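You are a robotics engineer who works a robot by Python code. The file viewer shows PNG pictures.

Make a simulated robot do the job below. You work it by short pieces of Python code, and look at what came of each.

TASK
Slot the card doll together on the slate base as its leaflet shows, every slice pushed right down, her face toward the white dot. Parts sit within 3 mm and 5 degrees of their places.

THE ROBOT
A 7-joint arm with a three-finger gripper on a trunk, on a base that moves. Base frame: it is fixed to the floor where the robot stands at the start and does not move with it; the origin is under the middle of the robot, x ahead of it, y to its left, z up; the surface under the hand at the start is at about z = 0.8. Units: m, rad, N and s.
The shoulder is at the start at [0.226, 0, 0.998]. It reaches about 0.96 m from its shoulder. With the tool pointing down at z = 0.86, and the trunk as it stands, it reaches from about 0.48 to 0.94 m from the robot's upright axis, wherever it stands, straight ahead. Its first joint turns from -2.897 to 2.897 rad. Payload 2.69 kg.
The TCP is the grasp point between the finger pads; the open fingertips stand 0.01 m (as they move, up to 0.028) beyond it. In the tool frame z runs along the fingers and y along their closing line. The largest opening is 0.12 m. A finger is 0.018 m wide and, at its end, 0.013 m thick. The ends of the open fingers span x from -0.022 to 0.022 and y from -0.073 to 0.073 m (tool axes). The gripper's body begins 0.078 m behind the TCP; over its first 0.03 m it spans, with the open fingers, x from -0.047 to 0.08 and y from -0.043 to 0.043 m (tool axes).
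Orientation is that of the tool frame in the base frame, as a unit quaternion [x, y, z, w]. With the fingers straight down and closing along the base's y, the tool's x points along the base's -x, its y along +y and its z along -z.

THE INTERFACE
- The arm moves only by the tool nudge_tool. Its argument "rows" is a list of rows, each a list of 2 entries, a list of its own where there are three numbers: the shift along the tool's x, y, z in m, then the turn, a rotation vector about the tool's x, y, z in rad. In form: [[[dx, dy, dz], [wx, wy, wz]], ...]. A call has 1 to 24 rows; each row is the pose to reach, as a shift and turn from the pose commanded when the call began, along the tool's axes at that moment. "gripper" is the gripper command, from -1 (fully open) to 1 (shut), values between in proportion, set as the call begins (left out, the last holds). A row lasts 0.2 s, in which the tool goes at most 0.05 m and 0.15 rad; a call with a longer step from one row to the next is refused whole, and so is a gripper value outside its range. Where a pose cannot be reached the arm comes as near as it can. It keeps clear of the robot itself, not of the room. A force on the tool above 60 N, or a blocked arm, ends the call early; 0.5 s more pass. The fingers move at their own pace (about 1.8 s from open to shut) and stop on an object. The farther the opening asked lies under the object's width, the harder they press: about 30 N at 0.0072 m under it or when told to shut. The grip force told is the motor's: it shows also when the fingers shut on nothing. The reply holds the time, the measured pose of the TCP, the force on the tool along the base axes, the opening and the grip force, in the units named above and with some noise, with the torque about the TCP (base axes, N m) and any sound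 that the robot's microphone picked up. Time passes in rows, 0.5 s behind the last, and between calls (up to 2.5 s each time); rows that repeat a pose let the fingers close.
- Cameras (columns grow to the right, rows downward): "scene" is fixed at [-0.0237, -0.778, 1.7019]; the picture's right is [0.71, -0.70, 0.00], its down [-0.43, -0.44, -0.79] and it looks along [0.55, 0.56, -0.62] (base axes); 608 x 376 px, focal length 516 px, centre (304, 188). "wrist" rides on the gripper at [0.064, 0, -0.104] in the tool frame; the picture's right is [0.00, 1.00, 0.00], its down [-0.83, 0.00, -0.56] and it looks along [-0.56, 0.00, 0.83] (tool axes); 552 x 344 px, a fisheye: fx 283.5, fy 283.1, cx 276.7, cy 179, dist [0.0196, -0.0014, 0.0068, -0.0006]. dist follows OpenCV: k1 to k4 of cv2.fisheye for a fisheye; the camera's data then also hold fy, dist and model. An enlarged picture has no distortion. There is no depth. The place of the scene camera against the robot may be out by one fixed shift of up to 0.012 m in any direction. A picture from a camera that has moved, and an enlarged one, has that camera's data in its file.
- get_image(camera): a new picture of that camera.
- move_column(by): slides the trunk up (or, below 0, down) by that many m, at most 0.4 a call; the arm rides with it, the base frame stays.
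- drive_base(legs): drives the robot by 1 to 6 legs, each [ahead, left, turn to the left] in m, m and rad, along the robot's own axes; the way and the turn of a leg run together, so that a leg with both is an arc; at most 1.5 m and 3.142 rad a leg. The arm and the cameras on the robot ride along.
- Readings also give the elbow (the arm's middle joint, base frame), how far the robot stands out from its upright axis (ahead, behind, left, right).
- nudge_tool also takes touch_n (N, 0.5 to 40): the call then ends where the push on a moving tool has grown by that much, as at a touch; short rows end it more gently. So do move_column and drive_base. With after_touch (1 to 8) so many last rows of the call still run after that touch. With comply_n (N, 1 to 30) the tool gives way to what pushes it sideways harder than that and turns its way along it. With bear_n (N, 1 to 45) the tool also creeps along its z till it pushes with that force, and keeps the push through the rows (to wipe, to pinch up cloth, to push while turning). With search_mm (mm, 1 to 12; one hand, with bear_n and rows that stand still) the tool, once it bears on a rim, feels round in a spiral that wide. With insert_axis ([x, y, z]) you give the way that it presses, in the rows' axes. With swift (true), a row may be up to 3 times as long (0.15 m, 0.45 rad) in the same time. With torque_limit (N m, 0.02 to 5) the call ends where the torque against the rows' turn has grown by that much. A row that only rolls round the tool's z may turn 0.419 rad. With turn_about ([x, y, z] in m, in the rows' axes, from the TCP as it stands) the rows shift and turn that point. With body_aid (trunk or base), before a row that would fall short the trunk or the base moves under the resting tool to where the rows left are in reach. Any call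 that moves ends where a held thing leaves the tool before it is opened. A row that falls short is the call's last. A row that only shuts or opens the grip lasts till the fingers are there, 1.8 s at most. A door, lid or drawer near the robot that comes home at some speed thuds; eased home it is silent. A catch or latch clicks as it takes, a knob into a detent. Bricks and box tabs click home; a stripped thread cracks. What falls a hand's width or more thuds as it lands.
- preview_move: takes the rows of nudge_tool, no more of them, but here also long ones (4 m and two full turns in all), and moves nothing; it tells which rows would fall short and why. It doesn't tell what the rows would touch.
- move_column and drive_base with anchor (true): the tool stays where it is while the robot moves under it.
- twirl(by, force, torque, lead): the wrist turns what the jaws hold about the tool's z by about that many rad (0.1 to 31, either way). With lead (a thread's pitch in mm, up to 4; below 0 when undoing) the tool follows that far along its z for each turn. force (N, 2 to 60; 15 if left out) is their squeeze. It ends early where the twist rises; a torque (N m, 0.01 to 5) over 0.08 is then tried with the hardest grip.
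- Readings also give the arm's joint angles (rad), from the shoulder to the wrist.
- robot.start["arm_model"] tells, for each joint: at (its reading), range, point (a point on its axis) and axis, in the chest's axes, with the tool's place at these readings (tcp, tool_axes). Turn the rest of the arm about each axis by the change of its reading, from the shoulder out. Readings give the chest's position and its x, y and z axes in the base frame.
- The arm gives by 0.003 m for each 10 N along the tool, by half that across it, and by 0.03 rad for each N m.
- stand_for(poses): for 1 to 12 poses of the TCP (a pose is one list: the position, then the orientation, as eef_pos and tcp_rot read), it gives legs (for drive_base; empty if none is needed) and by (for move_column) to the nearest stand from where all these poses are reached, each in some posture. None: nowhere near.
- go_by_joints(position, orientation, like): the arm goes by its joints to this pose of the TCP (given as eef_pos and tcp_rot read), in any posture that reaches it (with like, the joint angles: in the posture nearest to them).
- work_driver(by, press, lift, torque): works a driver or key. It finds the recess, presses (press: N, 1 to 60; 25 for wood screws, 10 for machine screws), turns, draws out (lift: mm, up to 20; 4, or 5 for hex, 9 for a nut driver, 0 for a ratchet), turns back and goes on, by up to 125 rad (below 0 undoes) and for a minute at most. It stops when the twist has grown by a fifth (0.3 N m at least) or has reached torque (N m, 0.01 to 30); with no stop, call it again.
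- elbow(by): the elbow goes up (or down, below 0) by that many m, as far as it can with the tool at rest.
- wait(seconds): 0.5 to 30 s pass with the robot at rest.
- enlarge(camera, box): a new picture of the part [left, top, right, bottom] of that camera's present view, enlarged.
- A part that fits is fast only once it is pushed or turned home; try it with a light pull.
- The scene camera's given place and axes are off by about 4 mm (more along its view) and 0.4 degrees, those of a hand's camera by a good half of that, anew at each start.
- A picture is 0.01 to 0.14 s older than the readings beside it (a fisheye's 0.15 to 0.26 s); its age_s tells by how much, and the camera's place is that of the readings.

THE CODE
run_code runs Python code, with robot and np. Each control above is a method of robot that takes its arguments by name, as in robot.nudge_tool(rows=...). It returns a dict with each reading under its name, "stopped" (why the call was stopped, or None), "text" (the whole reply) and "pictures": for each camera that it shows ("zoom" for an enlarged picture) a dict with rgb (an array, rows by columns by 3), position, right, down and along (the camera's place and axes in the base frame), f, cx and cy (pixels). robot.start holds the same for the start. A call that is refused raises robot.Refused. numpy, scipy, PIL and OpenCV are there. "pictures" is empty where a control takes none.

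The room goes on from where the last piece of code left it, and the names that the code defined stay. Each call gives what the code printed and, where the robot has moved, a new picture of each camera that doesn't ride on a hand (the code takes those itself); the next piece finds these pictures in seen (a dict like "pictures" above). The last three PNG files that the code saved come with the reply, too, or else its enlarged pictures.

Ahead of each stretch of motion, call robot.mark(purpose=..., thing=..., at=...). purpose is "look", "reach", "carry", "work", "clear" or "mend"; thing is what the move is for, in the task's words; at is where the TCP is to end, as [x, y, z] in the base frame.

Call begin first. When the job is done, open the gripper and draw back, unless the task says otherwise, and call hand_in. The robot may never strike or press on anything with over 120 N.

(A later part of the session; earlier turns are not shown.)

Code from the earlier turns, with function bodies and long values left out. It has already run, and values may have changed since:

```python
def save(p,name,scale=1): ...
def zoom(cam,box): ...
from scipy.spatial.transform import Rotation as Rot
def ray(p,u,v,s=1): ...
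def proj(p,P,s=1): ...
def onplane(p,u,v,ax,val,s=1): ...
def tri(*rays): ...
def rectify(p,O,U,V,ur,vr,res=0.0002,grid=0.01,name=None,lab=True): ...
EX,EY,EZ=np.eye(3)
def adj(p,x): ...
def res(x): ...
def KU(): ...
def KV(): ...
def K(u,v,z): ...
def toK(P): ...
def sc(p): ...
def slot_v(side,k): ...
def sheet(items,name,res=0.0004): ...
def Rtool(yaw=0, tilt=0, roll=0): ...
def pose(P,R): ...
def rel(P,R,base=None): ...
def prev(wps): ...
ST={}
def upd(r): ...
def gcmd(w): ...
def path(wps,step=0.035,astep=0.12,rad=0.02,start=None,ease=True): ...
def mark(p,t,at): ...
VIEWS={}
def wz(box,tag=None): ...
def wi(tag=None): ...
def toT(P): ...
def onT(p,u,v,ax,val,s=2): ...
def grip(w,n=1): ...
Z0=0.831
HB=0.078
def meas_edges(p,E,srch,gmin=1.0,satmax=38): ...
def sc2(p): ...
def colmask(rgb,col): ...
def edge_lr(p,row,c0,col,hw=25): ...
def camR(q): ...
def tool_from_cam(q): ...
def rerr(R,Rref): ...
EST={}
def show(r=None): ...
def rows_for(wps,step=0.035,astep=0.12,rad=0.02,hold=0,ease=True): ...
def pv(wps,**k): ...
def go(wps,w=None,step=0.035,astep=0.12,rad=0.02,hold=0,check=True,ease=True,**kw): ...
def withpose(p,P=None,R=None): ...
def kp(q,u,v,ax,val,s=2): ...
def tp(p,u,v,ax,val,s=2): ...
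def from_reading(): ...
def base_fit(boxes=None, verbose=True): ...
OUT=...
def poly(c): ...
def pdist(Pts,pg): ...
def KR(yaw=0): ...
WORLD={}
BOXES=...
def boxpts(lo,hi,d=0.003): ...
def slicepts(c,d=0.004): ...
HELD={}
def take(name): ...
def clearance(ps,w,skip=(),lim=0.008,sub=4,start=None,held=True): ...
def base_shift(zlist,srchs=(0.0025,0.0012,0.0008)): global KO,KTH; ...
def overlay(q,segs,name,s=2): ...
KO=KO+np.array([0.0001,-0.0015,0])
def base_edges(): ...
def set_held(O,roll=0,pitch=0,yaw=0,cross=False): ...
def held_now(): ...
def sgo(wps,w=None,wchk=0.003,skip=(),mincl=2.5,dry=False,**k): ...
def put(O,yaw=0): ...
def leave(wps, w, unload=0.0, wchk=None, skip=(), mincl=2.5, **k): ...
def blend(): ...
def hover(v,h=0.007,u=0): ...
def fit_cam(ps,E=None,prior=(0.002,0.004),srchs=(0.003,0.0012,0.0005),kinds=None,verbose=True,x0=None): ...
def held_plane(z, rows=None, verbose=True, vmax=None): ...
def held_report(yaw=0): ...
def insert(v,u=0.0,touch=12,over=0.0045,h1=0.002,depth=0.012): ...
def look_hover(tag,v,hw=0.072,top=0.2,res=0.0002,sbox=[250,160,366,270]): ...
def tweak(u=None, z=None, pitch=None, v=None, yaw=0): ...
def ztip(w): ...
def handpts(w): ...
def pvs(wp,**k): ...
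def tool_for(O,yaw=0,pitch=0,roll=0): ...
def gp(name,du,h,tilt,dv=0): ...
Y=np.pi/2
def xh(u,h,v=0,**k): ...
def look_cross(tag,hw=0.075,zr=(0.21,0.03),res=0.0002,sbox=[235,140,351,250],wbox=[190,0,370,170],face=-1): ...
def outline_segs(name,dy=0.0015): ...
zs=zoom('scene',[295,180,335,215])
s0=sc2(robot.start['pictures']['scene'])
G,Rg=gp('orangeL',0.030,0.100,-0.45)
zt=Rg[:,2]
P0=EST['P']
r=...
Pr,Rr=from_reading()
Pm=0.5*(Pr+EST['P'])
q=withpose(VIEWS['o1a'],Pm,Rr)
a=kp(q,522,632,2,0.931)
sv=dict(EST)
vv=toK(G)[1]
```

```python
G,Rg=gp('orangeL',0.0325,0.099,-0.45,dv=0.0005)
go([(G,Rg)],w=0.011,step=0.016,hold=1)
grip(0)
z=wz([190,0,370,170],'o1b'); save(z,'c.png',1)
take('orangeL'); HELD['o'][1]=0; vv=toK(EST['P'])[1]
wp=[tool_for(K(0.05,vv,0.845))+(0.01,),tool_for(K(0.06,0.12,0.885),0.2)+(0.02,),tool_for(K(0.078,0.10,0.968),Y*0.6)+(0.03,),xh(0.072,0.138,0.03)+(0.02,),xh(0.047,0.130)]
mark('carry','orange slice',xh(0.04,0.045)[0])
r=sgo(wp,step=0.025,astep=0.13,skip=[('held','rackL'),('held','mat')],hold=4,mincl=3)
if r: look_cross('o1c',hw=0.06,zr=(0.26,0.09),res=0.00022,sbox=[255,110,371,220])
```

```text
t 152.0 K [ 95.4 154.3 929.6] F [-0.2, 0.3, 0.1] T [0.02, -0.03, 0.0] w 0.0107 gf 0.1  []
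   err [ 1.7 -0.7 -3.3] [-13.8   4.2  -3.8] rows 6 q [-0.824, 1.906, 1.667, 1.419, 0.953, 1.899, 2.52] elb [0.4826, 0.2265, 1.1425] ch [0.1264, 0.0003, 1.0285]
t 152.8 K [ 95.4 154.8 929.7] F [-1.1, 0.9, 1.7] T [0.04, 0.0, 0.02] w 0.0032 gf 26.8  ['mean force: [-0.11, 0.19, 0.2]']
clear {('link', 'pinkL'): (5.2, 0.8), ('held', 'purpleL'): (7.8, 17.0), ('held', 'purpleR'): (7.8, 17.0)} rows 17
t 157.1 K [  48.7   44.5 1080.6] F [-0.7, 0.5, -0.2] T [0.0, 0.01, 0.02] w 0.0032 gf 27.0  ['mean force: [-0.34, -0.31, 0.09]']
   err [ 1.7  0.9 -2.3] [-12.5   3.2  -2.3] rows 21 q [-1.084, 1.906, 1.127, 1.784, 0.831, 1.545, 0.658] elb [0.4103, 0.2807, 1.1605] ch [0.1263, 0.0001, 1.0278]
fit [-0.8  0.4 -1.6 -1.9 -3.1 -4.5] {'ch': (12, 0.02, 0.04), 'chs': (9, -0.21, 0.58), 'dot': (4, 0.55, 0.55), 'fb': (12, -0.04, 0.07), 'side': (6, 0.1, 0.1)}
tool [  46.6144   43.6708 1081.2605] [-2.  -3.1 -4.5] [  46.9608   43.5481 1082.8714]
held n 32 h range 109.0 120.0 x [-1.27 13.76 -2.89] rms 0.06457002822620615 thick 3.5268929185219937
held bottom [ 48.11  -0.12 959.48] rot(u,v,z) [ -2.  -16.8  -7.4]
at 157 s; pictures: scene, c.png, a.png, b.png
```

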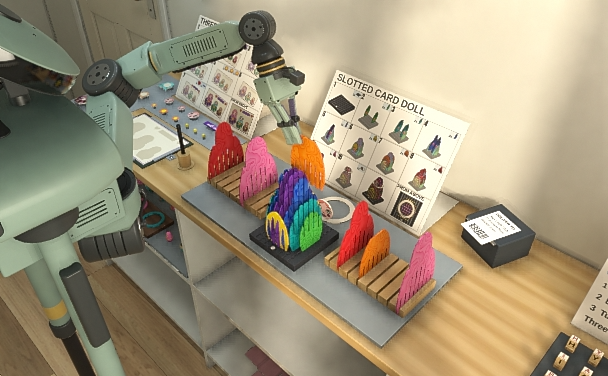

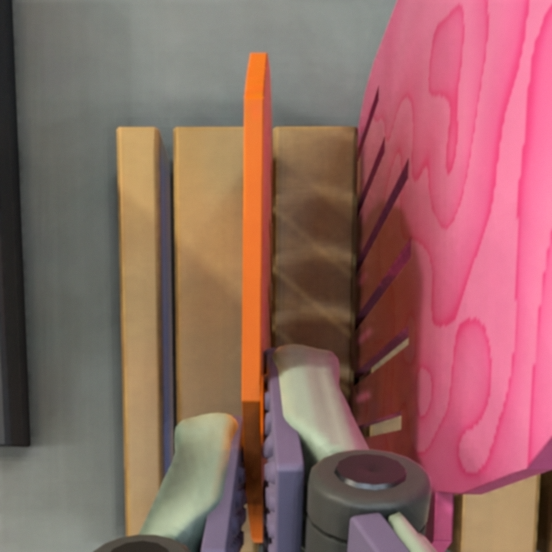

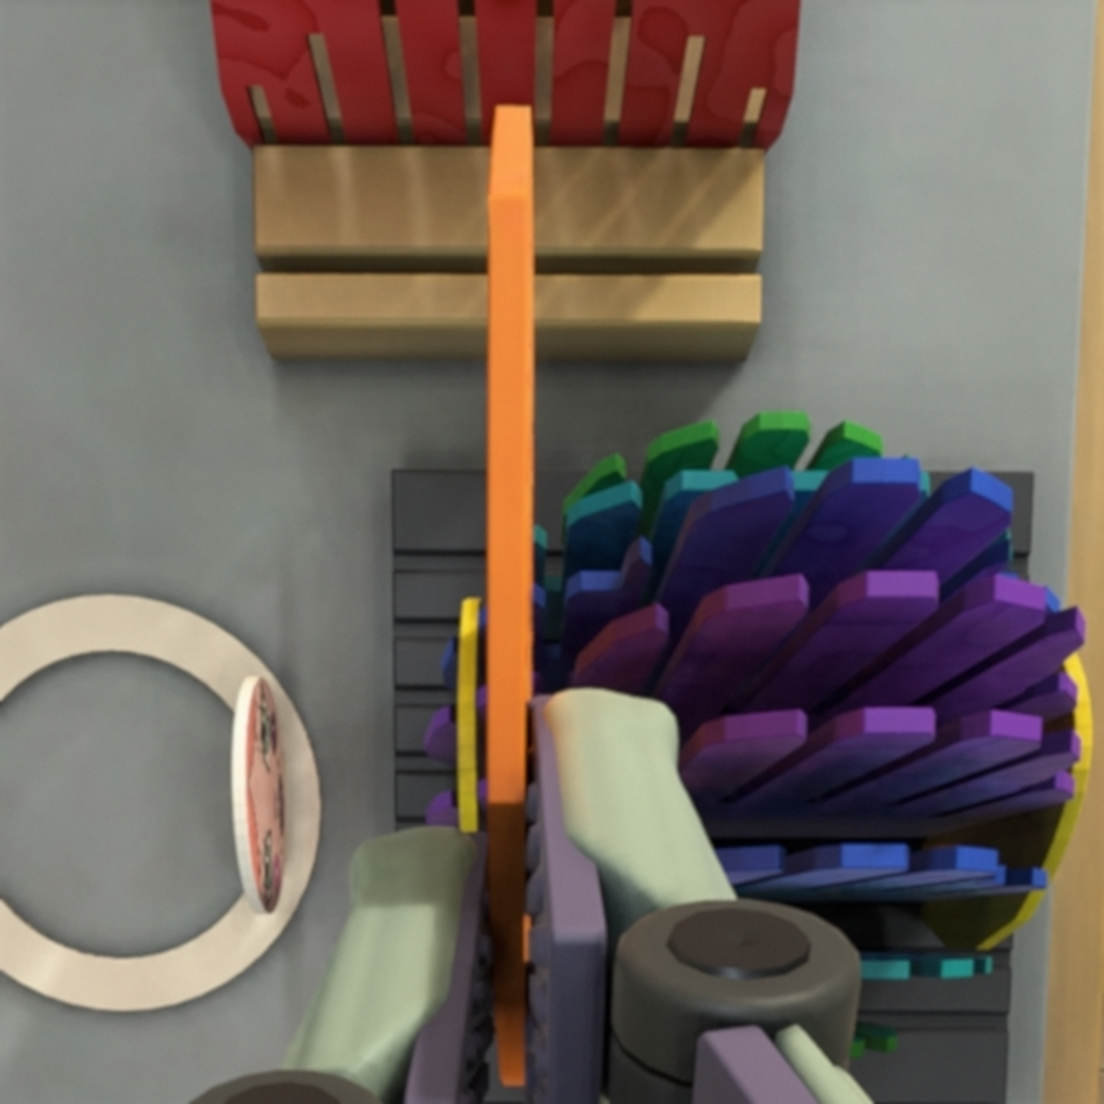

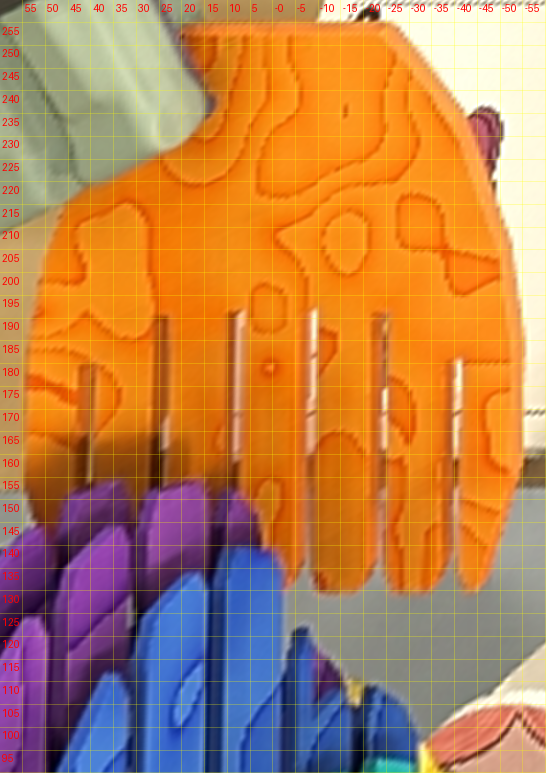

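```python
def base_fit(verbose=True,rprior=0.002,reset=True):
    if reset:
        Pr,Rr=from_reading(); d=Rot.from_matrix(Rr@EST['R'].T).as_rotvec(); EST['R']=Rot.from_rotvec(0.8*d).as_matrix()@EST['R']
    q=withpose(wi()); c=proj(q,[K(u,v,Z0) for u in(-HB,0,HB) for v in(-HB,0,HB)])
    l,t=np.maximum(c.min(0)-4,0); r_,b=np.minimum(c.max(0)+4,[552,300]); ps=[]
    nx=int(np.ceil((r_-l)/100)); ny=int(np.ceil((b-t)/100))
    for i in range(nx):
        for j in range(ny): ps.append(withpose(wz([int(l+(r_-l)*i/nx),int(t+(b-t)*j/ny),int(l+(r_-l)*(i+1)/nx),int(t+(b-t)*(j+1)/ny)])))
    E=[e for e in base_edges() if e[3]!='chs']
    # drop edges hidden behind slices
    cam=ps[0]['position']; keep=[]
    for e in E:
        M=(e[0]+e[1])/2; hid=False
        for c_,O,Ro in WORLD.values():
            a=Ro.T@(cam-O); b_=Ro.T@(M-O)
            for y in(-0.003,0.003):
                if (a[1]-y)*(b_[1]-y)<0:
                    h=a+(b_-a)*(a[1]-y)/(a[1]-b_[1])
                    if pdist(h[None,[0,2]],poly(c_))[0]<0.003: hid=True
        if not hid: keep.append(e)
    x=fit_cam(ps,E=keep,prior=(0.002,rprior),srchs=(0.004,0.0015,0.0006),verbose=verbose); return tool_from_cam(adj(ps[0],x))
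P,R=base_fit(); print(toK(P)*1000,rerr(R,Rtool(Y,-0.45))); EST['P'],EST['R']=P,R
q=withpose(VIEWS['o1c']); zb=0.9605
for uv,h in(((513.5,106),0.102),((511,200),0.120),((509,500),0.120),((507,810),0.120),((513,1085),0.05)): print(kp(q,*uv,2,zb+h))
print('purple tops',kp(q,903,572,2,1.019),kp(q,903,597,2,1.019),kp(q,900,709,2,1.019),kp(q,900,733,2,1.019),'yellow',kp(q,468,760,2,0.9315))
```

```text
fit [ 0.4  2.1 -0.6  0.5 -0.8 -0.6] {'ch': (10, 0.02, 0.03), 'fb': (12, -0.02, 0.03), 'side': (6, 0.05, 0.05)}
[  47.1445   45.817  1080.6853] [-9.9 -0.6 -2.5]
[  46.5  -38.3 1062.5]
[  46.5  -22.1 1080.5]
[  46.7    0.2 1080.5]
[  46.8   24.4 1080.5]
[  46.9   54.1 1010.5]
purple tops [  -0.3   -9.1 1019. ] [  -0.4   -6.2 1019. ] [  -0.5    7.  1019. ] [  -0.6    9.9 1019. ] yellow [ 55.7   3.  931.5]
at 157 s; pictures: 502_zoom.png, 503_zoom.png, 504_zoom.png
```

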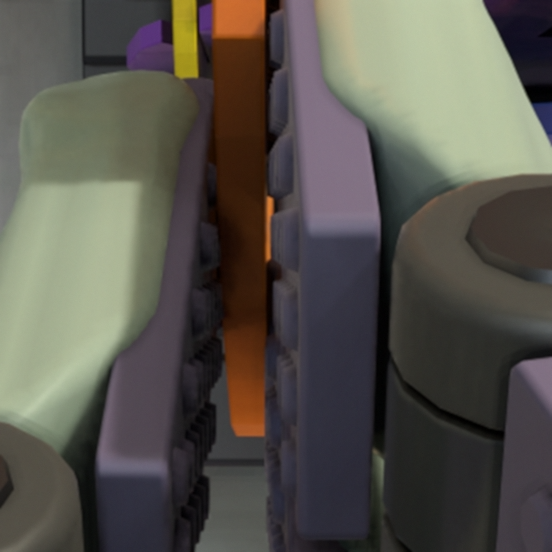

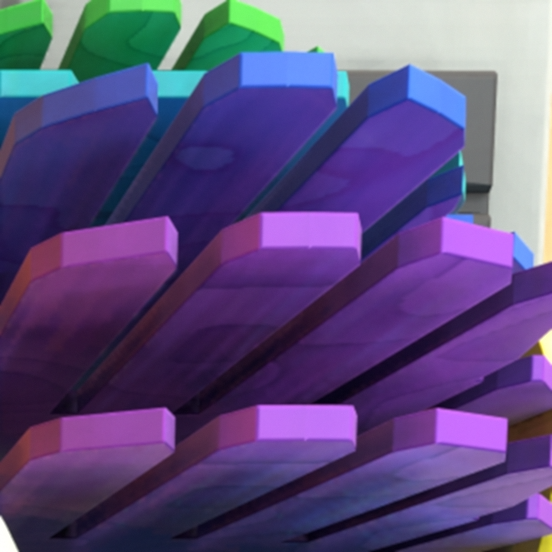

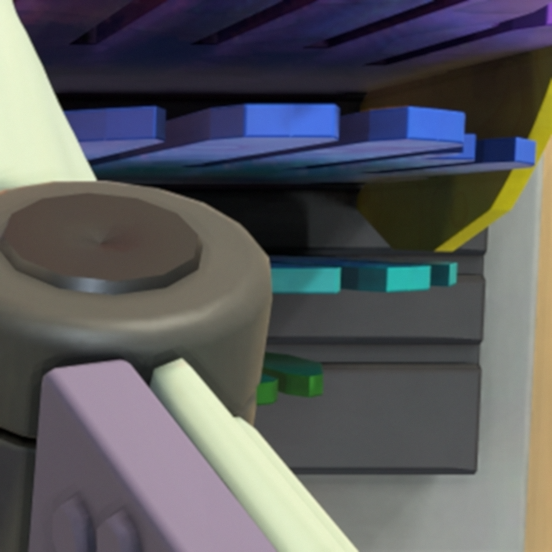

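```python
def set_cross(u,v,h,ru=0,rv=0,rz=0): set_held(K(u,v,Z0+h),roll=ru,pitch=rv,yaw=rz,cross=True)
def scene_cross(zs,hw,zr,res,name='b.png',grid=0.005):
    Rs=EST['R']@HELD['R']; O=EST['P']+EST['R']@HELD['o']; n=Rs[:,1]; Of=O+0.0015*n
    ax=KV()-n*(KV()@n); ax/=np.linalg.norm(ax); up=EZ-n*(EZ@n); up/=np.linalg.norm(up)
    k=toK(Of); O0=Of-ax*k[1]-up*(k[2]-Z0); rectify(sc2(zs),O0,ax,up,(hw,-hw),zr,res=res,grid=grid,name=name)
set_cross(0.0466,0,0.130,ru=-0.011,rv=0.0,rz=-0.005)
scene_cross(VIEWS['o1c_s'],0.06,(0.26,0.12),0.00015)
```

```text
at 157 s; pictures: b.png
```

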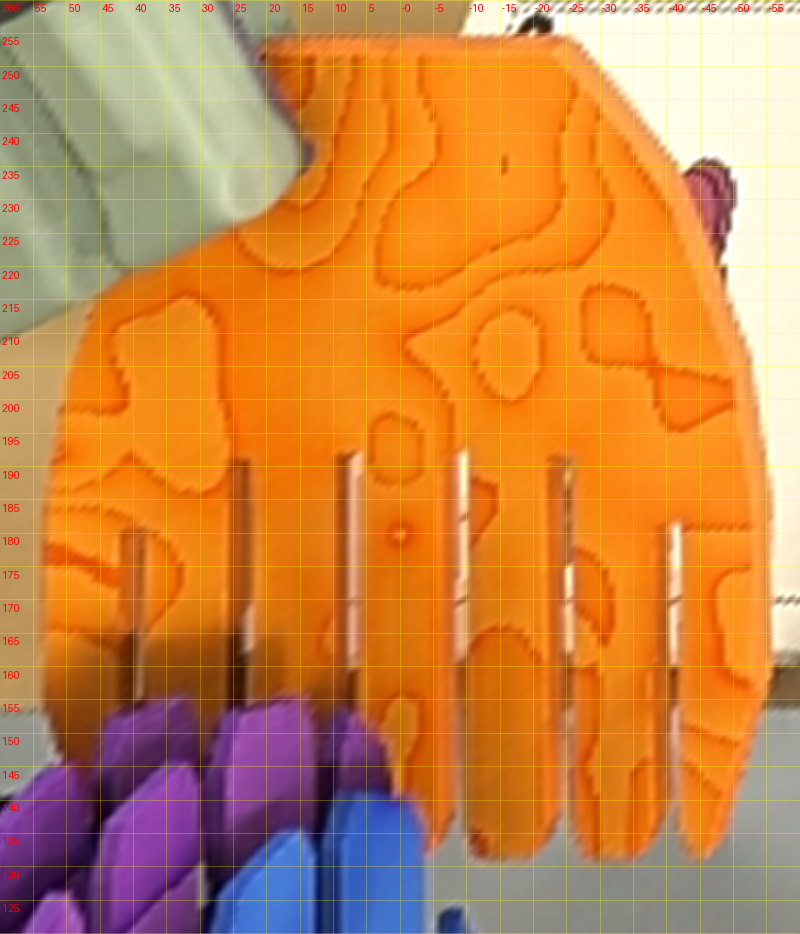

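```python
set_cross(0.0466,-0.0005,0.131,ru=-0.011,rv=0.0,rz=-0.005)
r=go([xh(0.0408,0.127)+(0.002,),xh(0.0402,0.112)+(0.002,),xh(0.040,0.047)],step=0.005,touch_n=3.5,hold=2)
print(held_now())
z=wz([190,0,370,170]); save(z,'a.png',2)
zs=zoom('scene',[255,140,356,230]); save(zs,'b.png',2)
```

```text
t 161.5 K [ 43.2  42.6 998.4] F [0.1, 0.0, -0.4] T [-0.02, 0.0, -0.02] w 0.0032 gf 27.2  ['mean force: [-0.32, 0.11, 0.54]']
   err [ 2.8 -2.4  1.2] [-0.2  3.9  3.3] rows 21 q [-1.127, 1.806, 1.234, 1.951, 0.949, 1.422, 0.637] elb [0.4066, 0.2987, 1.1236] ch [0.1263, 0.0001, 1.0278]
[ 0.04  -0.     0.878]
at 162 s; pictures: scene, a.png, b.png
```

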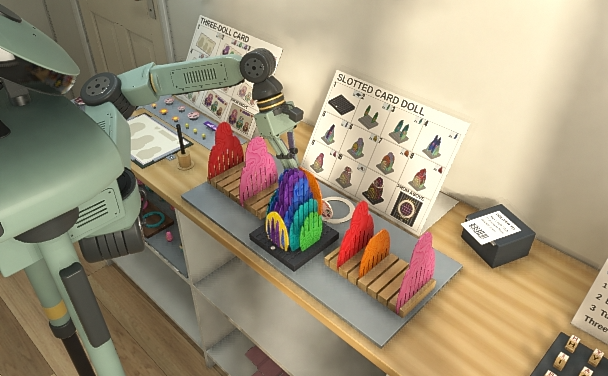

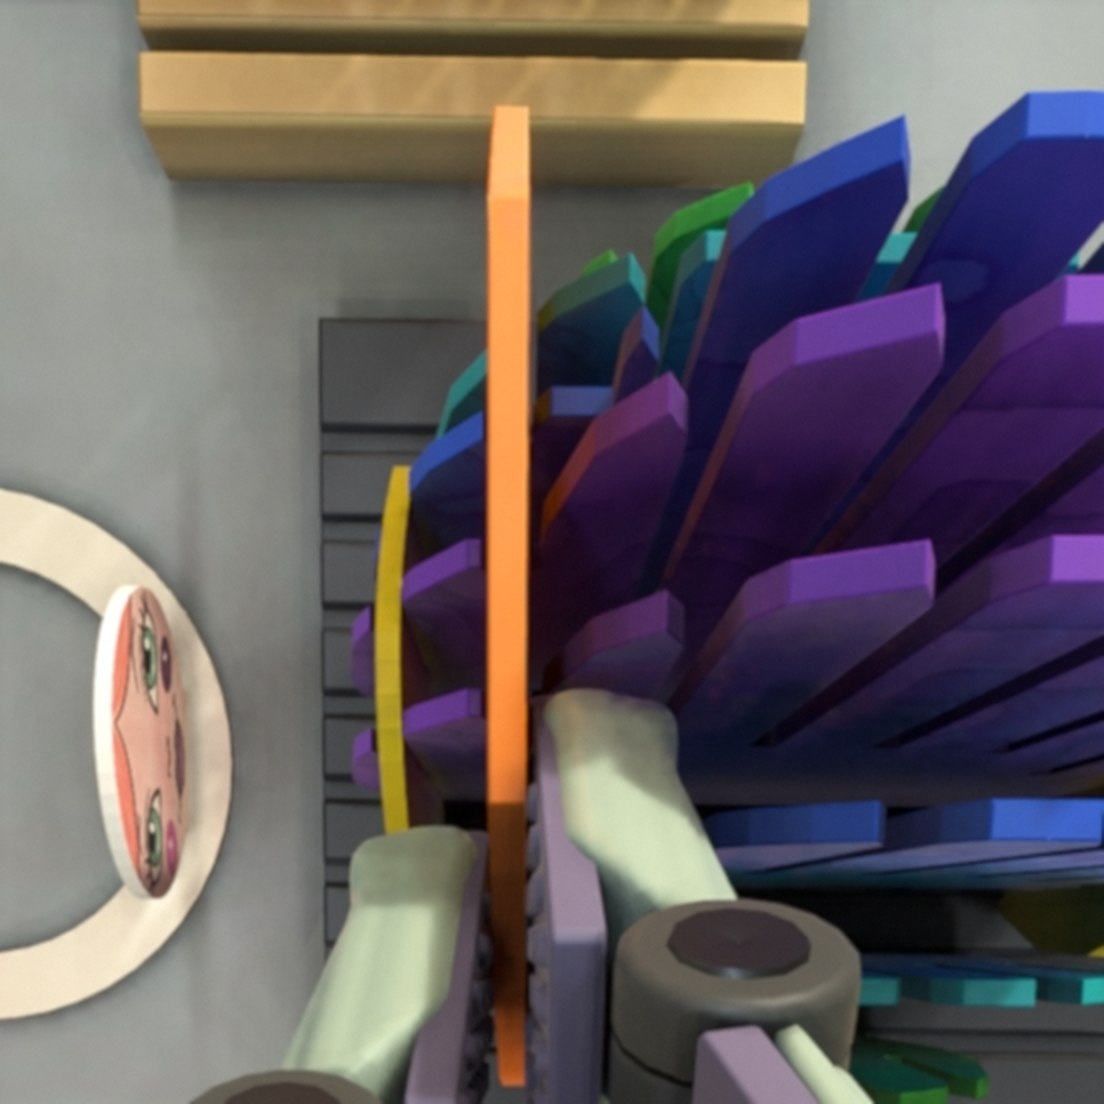

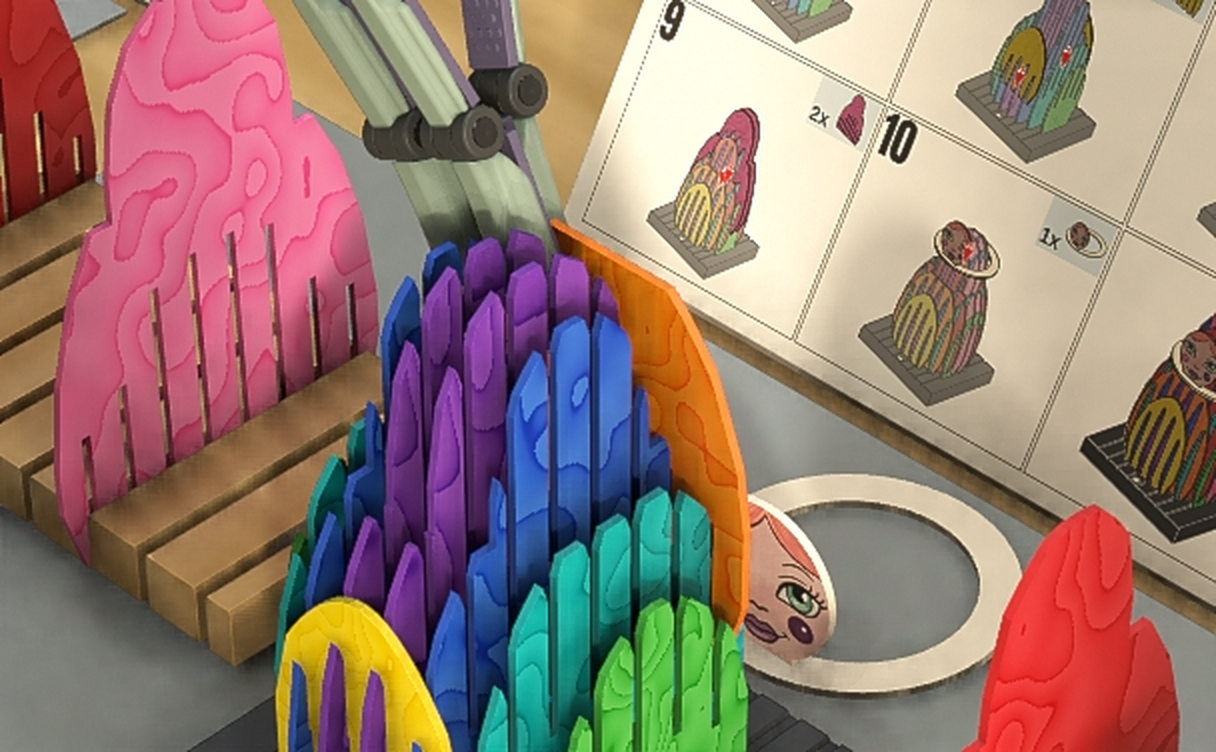

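```python
mark('clear','orange slice',EST['P'])
grip(0.0064,n=3)
OUT['orange'][-1]=(23,120.5)
put(K(0.040,0,Z0),Y)
P,R=base_fit(); EST['P'],EST['R']=P,R; print(toK(P))
z=wz([190,0,370,170]); overlay(withpose(z),outline_segs('orangeL')+outline_segs('orangeL',-0.0015),'a.png',s=1)
zs=zoom('scene',[285,170,345,220]); overlay(sc2(zs),outline_segs('orangeL'),'b.png',s=2)
```

```text
t 162.3 K [ 43.1  42.7 998.5] F [-0.8, -0.2, -0.1] T [-0.04, -0.02, 0.0] w 0.007 gf 0.0  ['mean force: [-0.06, 0.18, -0.08]']
fit [-0.3  0.3  1.3 -0.4 -1.   0.9] {'ch': (9, 0.08, 0.09), 'fb': (9, -0.03, 0.03), 'side': (9, 0.1, 0.1)}
[0.0402 0.0452 0.9984]
at 163 s; pictures: scene, a.png, b.png
```

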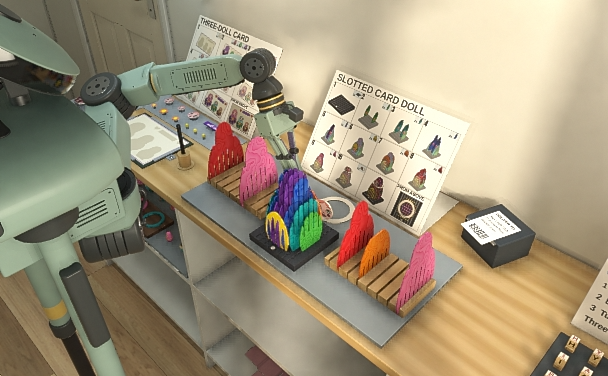

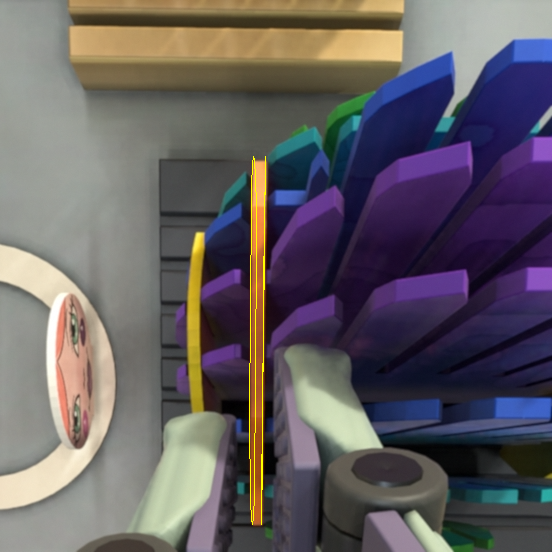

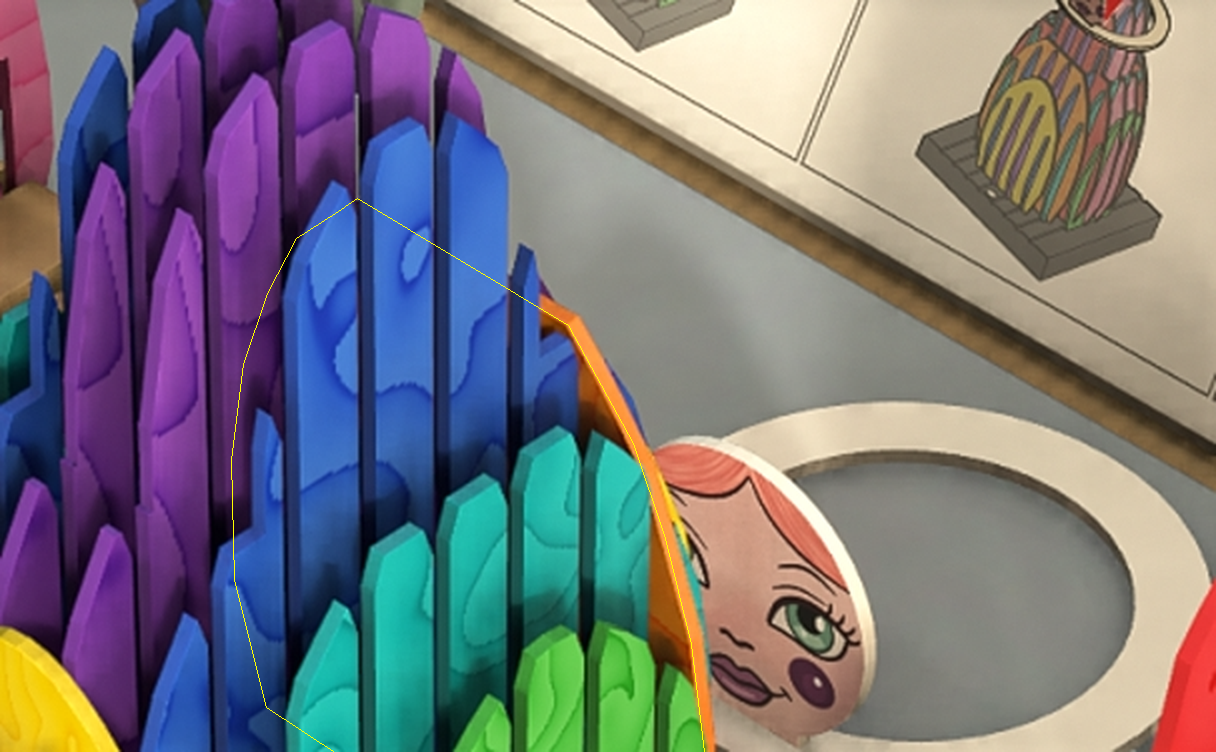

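```python
G,Rg=gp('orangeR',0.036,0.096,-0.45); zt=Rg[:,2]
P0=EST['P']
wp1=[(P0+0.03*EZ+0.012*KV()+0.012*KU(),EST['R'],0.015),(K(0.095,0.0,1.04),Rtool(Y*0.75,-0.42),0.03),(K(0.125,-0.15,1.02),Rtool(0.2,-0.42),0.03),(G-0.05*zt,Rg)]
ps1,_=rows_for(wp1,step=0.03,astep=0.14); print(len(ps1),clearance(ps1,0.007)); print(pv(ps1+[(G,Rg)]))
sv=dict(EST); svW=dict(WORLD); EST['P'],EST['R']=G,Rg; take('orangeR'); vv=toK(G)[1]
wp=[tool_for(K(0.048,vv,0.845))+(0.01,),tool_for(K(-0.06,vv-0.01,0.95),0.3)+(0.03,),tool_for(K(-0.085,-0.12,0.968),Y*0.8)+(0.03,),xh(-0.075,0.136,-0.01)+(0.02,),xh(-0.047,0.13)]
ps,_=rows_for(wp+[xh(-0.04,0.118),xh(-0.04,0.024)],step=0.045,astep=0.149); print(clearance(ps,0.003,[('held','rackR'),('held','mat')]))
EST.update(sv); print(pv(ps1[3::4]+[(G,Rg)]+ps)); WORLD.clear(); WORLD.update(svW); HELD.clear()
```

```text
15 {('finger', 'blueL'): (-1.0, 0.2), ('finger', 'purpleL'): (5.9, 0.2)}
every row is in reach
{('held', 'purpleL'): (-0.7, 16.2), ('held', 'purpleR'): (-0.9, 15.2), ('held', 'blueR'): (-1.4, 15.4), ('held', 'blueL'): (-1.3, 16.1), ('held', 'tealL'): (-1.2, 15.8), ('held', 'tealR'): (-1.2, 16.1), ('finger', 'blueL'): (2.4, 16.9), ('held', 'greenR'): (2.0, 18.0), ('held', 'greenL'): (2.0, 18.0), ('finger', 'tealL'): (0.3, 18.0), ('finger', 'purpleL'): (7.8, 18.0)}
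every row is in reach
at 163 s; pictures: scene
```

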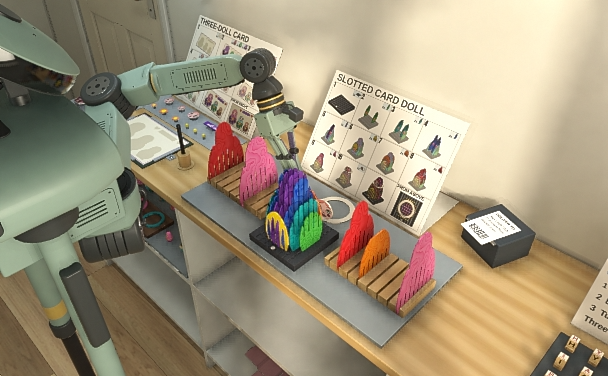

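```python
mark('reach','orange slice',G)
r=go(wp1,step=0.03,astep=0.14,hold=3)
blend()
z=wz([190,0,370,170],'o2a'); save(z,'a.png',2)
```

```text
t 166.3 K [ 121.3 -211.   976.7] F [-0.4, 0.8, -0.4] T [0.0, 0.03, 0.02] w 0.007 gf 0.0  ['mean force: [0.19, -0.45, 0.26]']
   err [ 2.8 -3.4  1.8] [-1.2  6.  -2.6] rows 18 q [0.11, 1.852, 1.67, 0.696, 0.948, 2.016, 2.206] elb [0.5663, -0.0728, 1.1215] ch [0.1255, 0.0003, 1.0269]
at 166 s; pictures: scene, a.png
```

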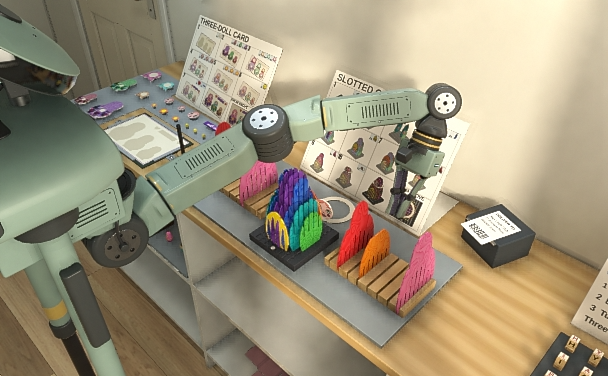

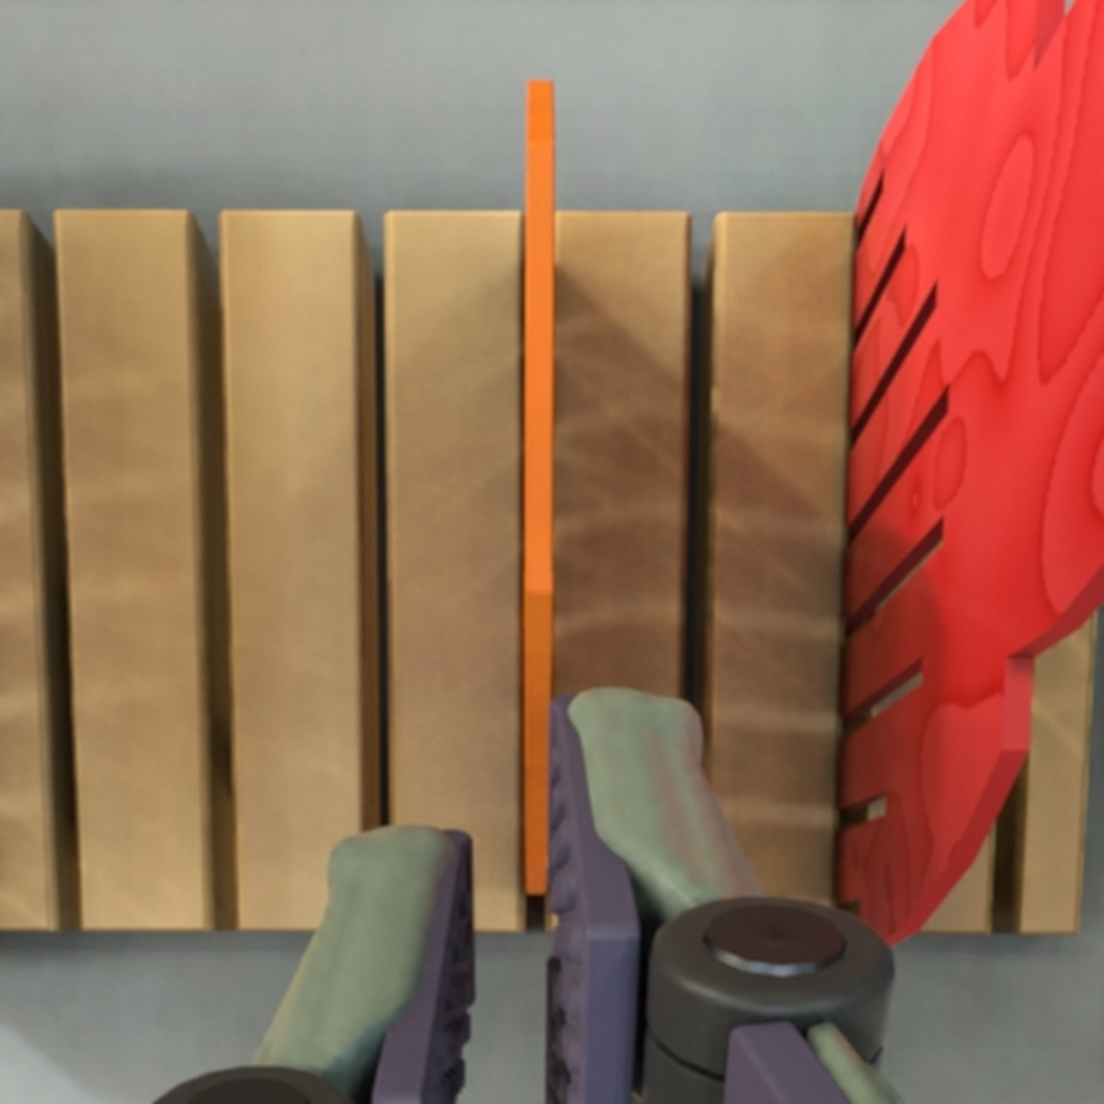

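```python
AM=robot.start['arm_model']
def fk(qs,chest):
    R=np.eye(3); t=np.zeros(3); out=[]
    for a0,p,ax,qq in zip(AM['at'],AM['point'],AM['axis'],qs):
        p=np.array(p); ax=np.array(ax); out.append((R@p+t+chest,R@ax))
        Rj=Rot.from_rotvec(ax/np.linalg.norm(ax)*(qq-a0)).as_matrix(); t=R@(p-Rj@p)+t; R=R@Rj
    return out,R@np.array(AM['tcp'])+t+chest,R@np.array(AM['tool_axes']).T
J,tcp,_=fk(ST['r']['joint angles'],np.array(ST['r']['chest position'])); print(J[3],tcp,ST['P'])
zs=zoom('scene',[200,85,340,215]); c,ax=J[3]; e1=np.cross(ax,EX); e1/=np.linalg.norm(e1); e2=np.cross(ax,e1)
segs=[]
for d in(-0.06,0,0.06):
    Pc=[c+ax*d+0.05*(np.cos(a)*e1+np.sin(a)*e2) for a in np.linspace(0,2*np.pi,37)]; segs+=list(zip(Pc[:-1],Pc[1:]))
overlay(sc2(zs),segs,'a.png')
```

```text
(array([ 0.5664, -0.0726,  1.1235]), array([ 0.2853,  0.0681, -0.956 ])) [ 0.7317 -0.3078  0.9755] [ 0.7324 -0.3093  0.9767]
at 166 s; pictures: a.png
```

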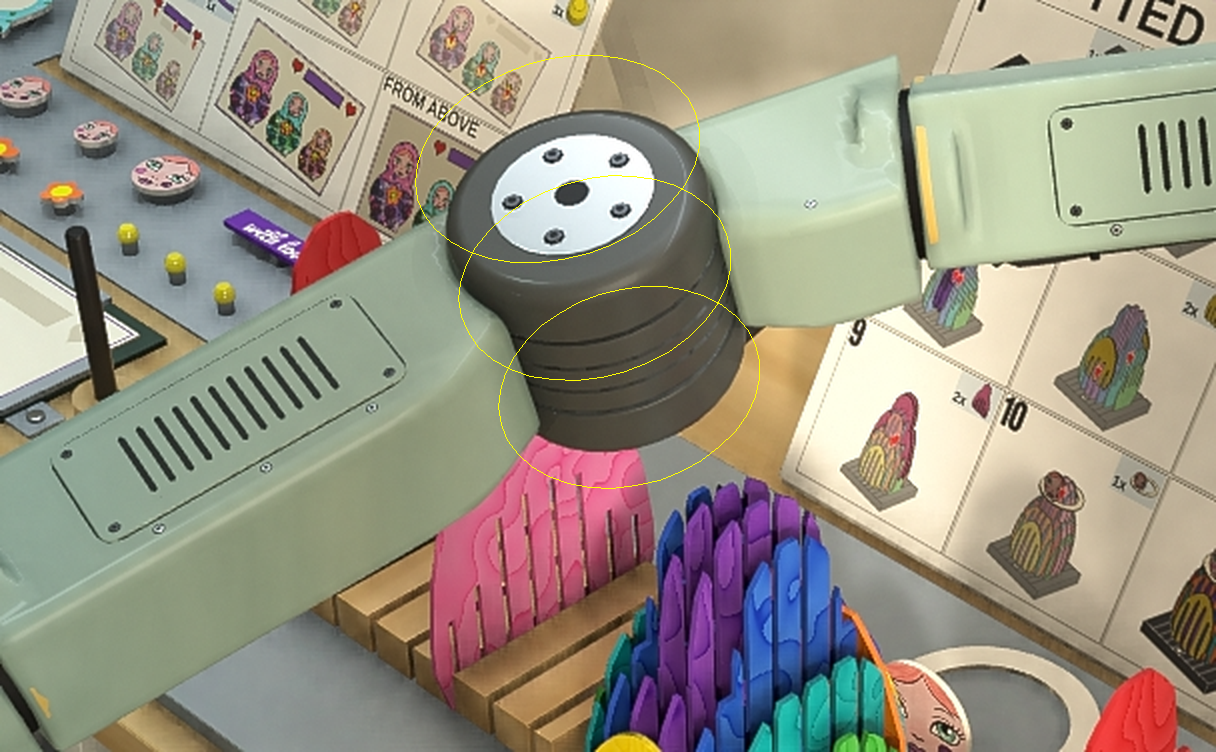

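```python
def ik_follow(q0,chest,poses):
    q=np.array(q0,float); out=[]; _,p0,R0=fk(q,chest); dP=p0-EST['P']; dR=R0@EST['R'].T
    for P,R in poses:
        for it in range(20):
            J,p,Rr=fk(q,chest); e=np.r_[P+dP-p,Rot.from_matrix(dR@R@Rr.T).as_rotvec()]
            Jm=np.array([np.r_[np.cross(a,p-c),a] for c,a in J]).T
            q+=Jm.T@np.linalg.solve(Jm@Jm.T+1e-5*np.eye(6),e)
        out.append((q.copy(),fk(q,chest)[0][3][0]))
    return out
ps,_=rows_for([(G,Rg)],step=0.01)
for q_,e in ik_follow(ST['r']['joint angles'],np.array(ST['r']['chest position']),ps)[::2]: print(q_.round(2),e)
q=withpose(VIEWS['o2a']); a=kp(q,538,590,2,0.9315); f_=kp(q,371,211,2,0.833); b_=kp(q,535,931,2,0.833); print(toK(EST['P']),'top corners',a,kp(q,541,143,2,0.9315),'rack',f_,b_)
```

```text
[0.1  1.85 1.67 0.73 0.94 2.   2.19] [ 0.5677 -0.0678  1.1224]
[0.05 1.84 1.66 0.83 0.94 1.95 2.15] [ 0.5715 -0.0528  1.1182]
[0.02 1.82 1.66 0.91 0.93 1.91 2.12] [ 0.5743 -0.0405  1.1135]
[-0.01  1.81  1.66  0.96  0.93  1.88  2.1 ] [ 0.576  -0.0328  1.1099]
[ 0.1196 -0.2089  0.9756] top corners [  71.3 -205.9  931.5] [  26.2 -205.7  931.5] rack [ -11.6 -233.5  833. ] [ 108.4 -205.5  833. ]
at 166 s; pictures: none, as the robot has not moved
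```

```python
EST['P']=EST['P']+0.0014*KU()
G1=G+(-0.2058-toK(G)[1])*KV()
go([(G1-0.025*zt,Rg,0.004),(G1,Rg)],w=0.012,step=0.014,hold=1)
grip(0)
z=wz([190,0,370,170],'o2b'); save(z,'c.png',1)
take('orangeR'); HELD['o'][1]=0; vv=toK(EST['P'])[1]
wp=[tool_for(K(0.048,vv,0.845))+(0.01,),tool_for(K(-0.06,vv-0.01,0.95),0.55)+(0.03,),tool_for(K(-0.085,-0.12,0.968),Y*0.7)+(0.03,),xh(-0.075,0.136,-0.01)+(0.02,),xh(-0.047,0.13)]
mark('carry','orange slice',xh(-0.04,0.027)[0])
r=sgo(wp,step=0.028,astep=0.13,skip=[('held','rackR'),('held','mat')],hold=4,mincl=3)
if r:
    P,R=base_fit(); print(toK(P)*1000,rerr(R,Rtool(Y,-0.45))); EST['P'],EST['R']=P,R; held_report(Y)
    z=wz([190,0,370,170],'o2c'); save(z,'a.png',2)
    zs=zoom('scene',[225,115,341,225]); VIEWS['o2c_s']=zs; scene_cross(zs,0.06,(0.26,0.12),0.00017)
```

```text
t 167.8 K [  95.7 -205.6  929.1] F [-0.6, 0.4, 1.3] T [-0.01, -0.02, 0.0] w 0.0121 gf 0.2  []
   err [-1.1  0.2 -0.8] [-1.2  4.1 -2.6] rows 6 q [-0.019, 1.808, 1.651, 0.983, 0.935, 1.878, 2.091] elb [0.5791, -0.0282, 1.1089] ch [0.1254, 0.0003, 1.027]
t 169.0 K [  95.6 -205.6  928.7] F [-0.3, 0.6, 0.4] T [-0.05, -0.01, 0.01] w 0.0032 gf 27.5  ['mean force: [-0.08, -0.04, -0.3]']
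clear {('held', 'purpleL'): (7.8, 18.0), ('held', 'purpleR'): (7.8, 18.0)} rows 18
t 173.5 K [ -49.4   46.7 1079.9] F [0.1, -0.7, -0.3] T [0.02, 0.02, 0.01] w 0.0032 gf 27.0  ['mean force: [0.09, -0.03, 0.04]']
   err [-2.4 -0.4  0. ] [3.6 2.7 2.1] rows 22 q [-1.262, 1.868, 0.963, 2.075, 0.761, 1.525, 0.506] elb [0.3568, 0.3156, 1.1526] ch [0.1258, -0.0, 1.0285]
fit [-1.5  2.1 -0.6 -0.2  1.2  1.1] {'ch': (5, -0.05, 0.07), 'fb': (8, -0.01, 0.02), 'side': (10, 0.04, 0.04)}
[ -48.7132   49.1906 1079.2403] [2.8 1.6 3.7]
held bottom [-48.73   2.47 960.24] rot(u,v,z) [2.8 1.6 2.8]
at 174 s; pictures: scene, c.png, a.png, b.png
```

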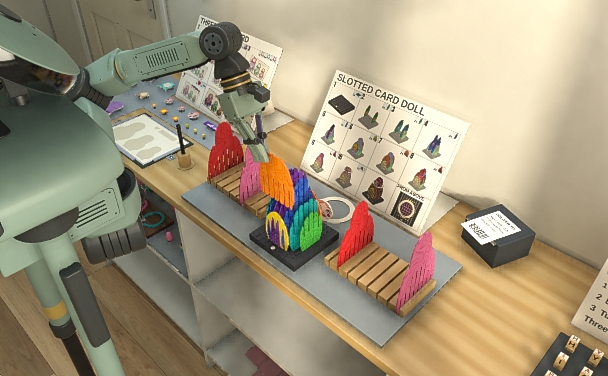

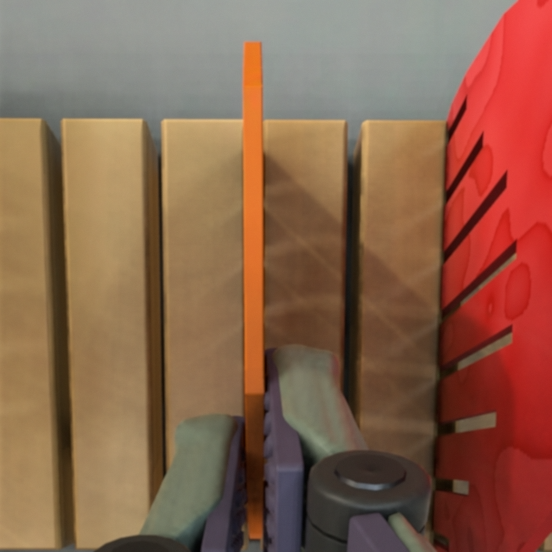

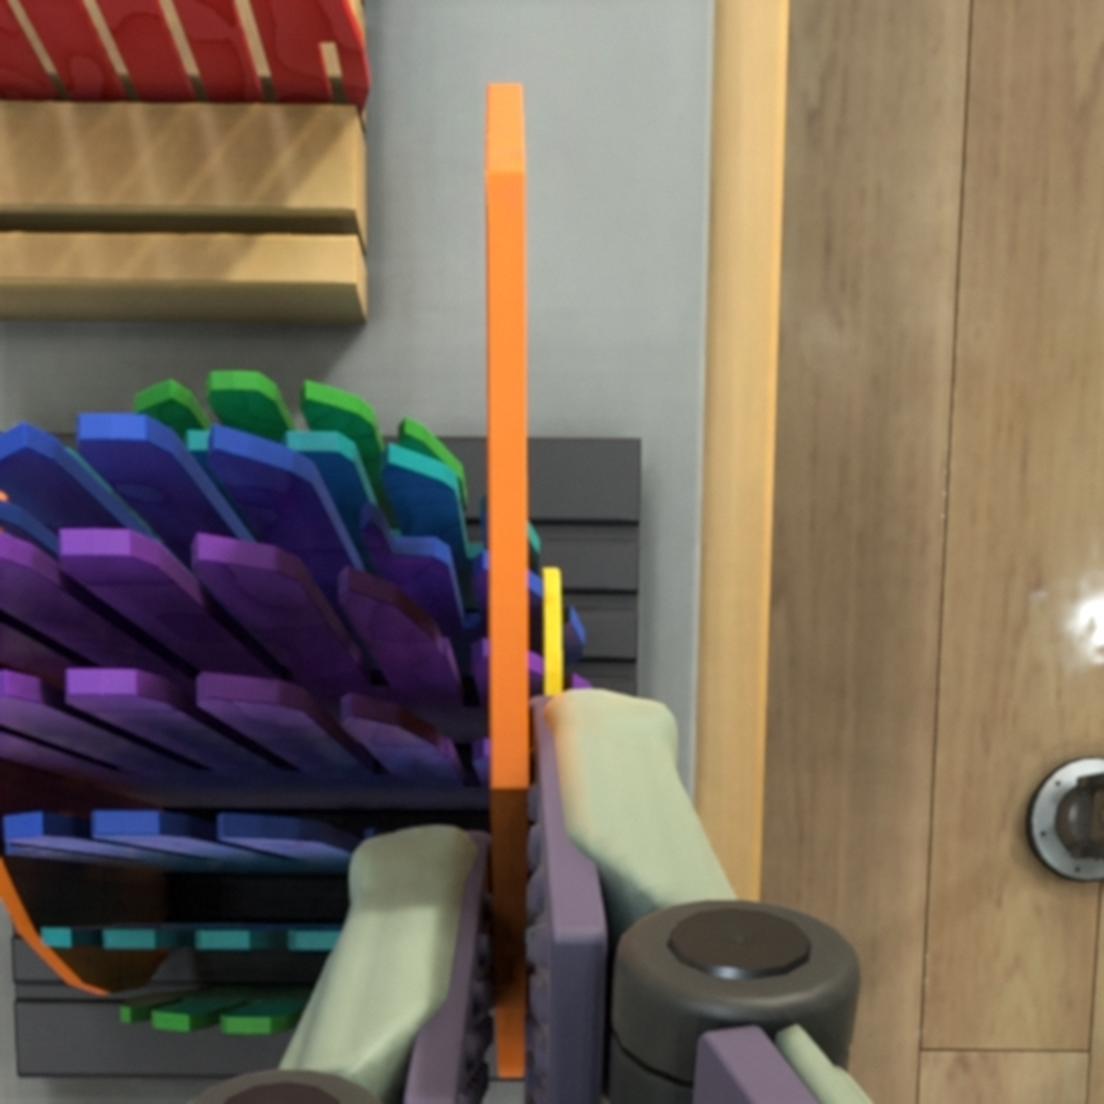

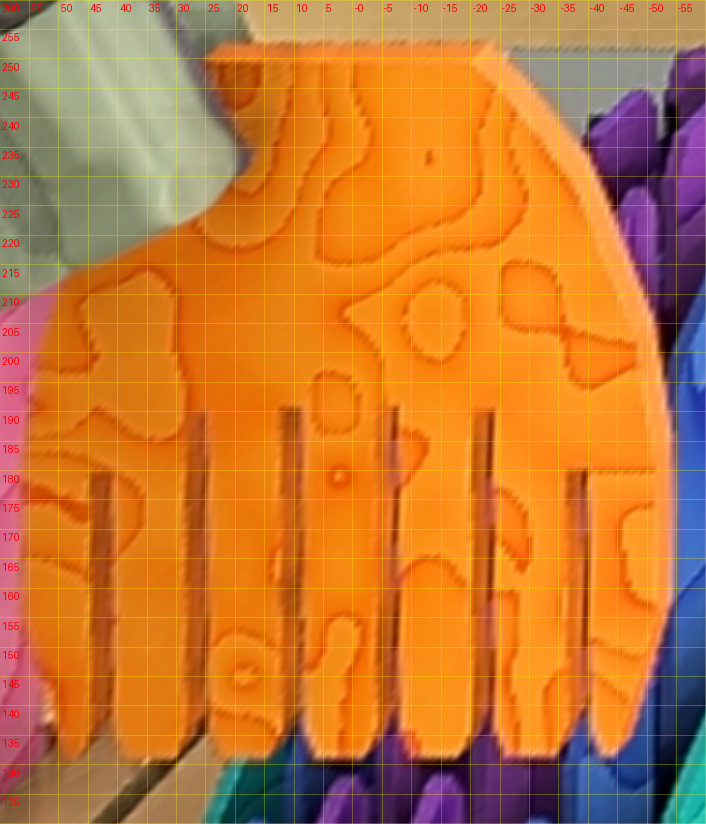

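```python
q=withpose(VIEWS['o2c']); zb=0.9605
for uv,h in(((505,84),0.102),((505.5,172),0.1205),((510,789),0.1205),((510,1077),0.05)): print(kp(q,*uv,2,zb+h))
print('purple tops',kp(q,96,529,2,1.019),kp(q,96,554,2,1.019),kp(q,101,669,2,1.019),kp(q,101,694,2,1.019),'yellow',kp(q,554,690,2,0.9315))
z=wz([250,120,310,200]); save(z,'a.png',1); q2=withpose(z)
rectify(sc2(VIEWS['o2c_s']),K(-0.0502,0,Z0),KV(),EZ,(0.06,-0.06),(0.26,0.12),res=0.00017,grid=0.005,name='b.png')
```

```text
[ -48.2  -35.1 1062.5]
[ -48.5  -19.4 1081. ]
[ -49.2   26.3 1081. ]
[ -48.8   57.2 1010.5]
purple tops [   0.7   -8.7 1019. ] [   0.8   -5.9 1019. ] [   0.6    7.3 1019. ] [   0.7   10.2 1019. ] yellow [-55.6  -3.8 931.5]
at 174 s; pictures: a.png, b.png
```

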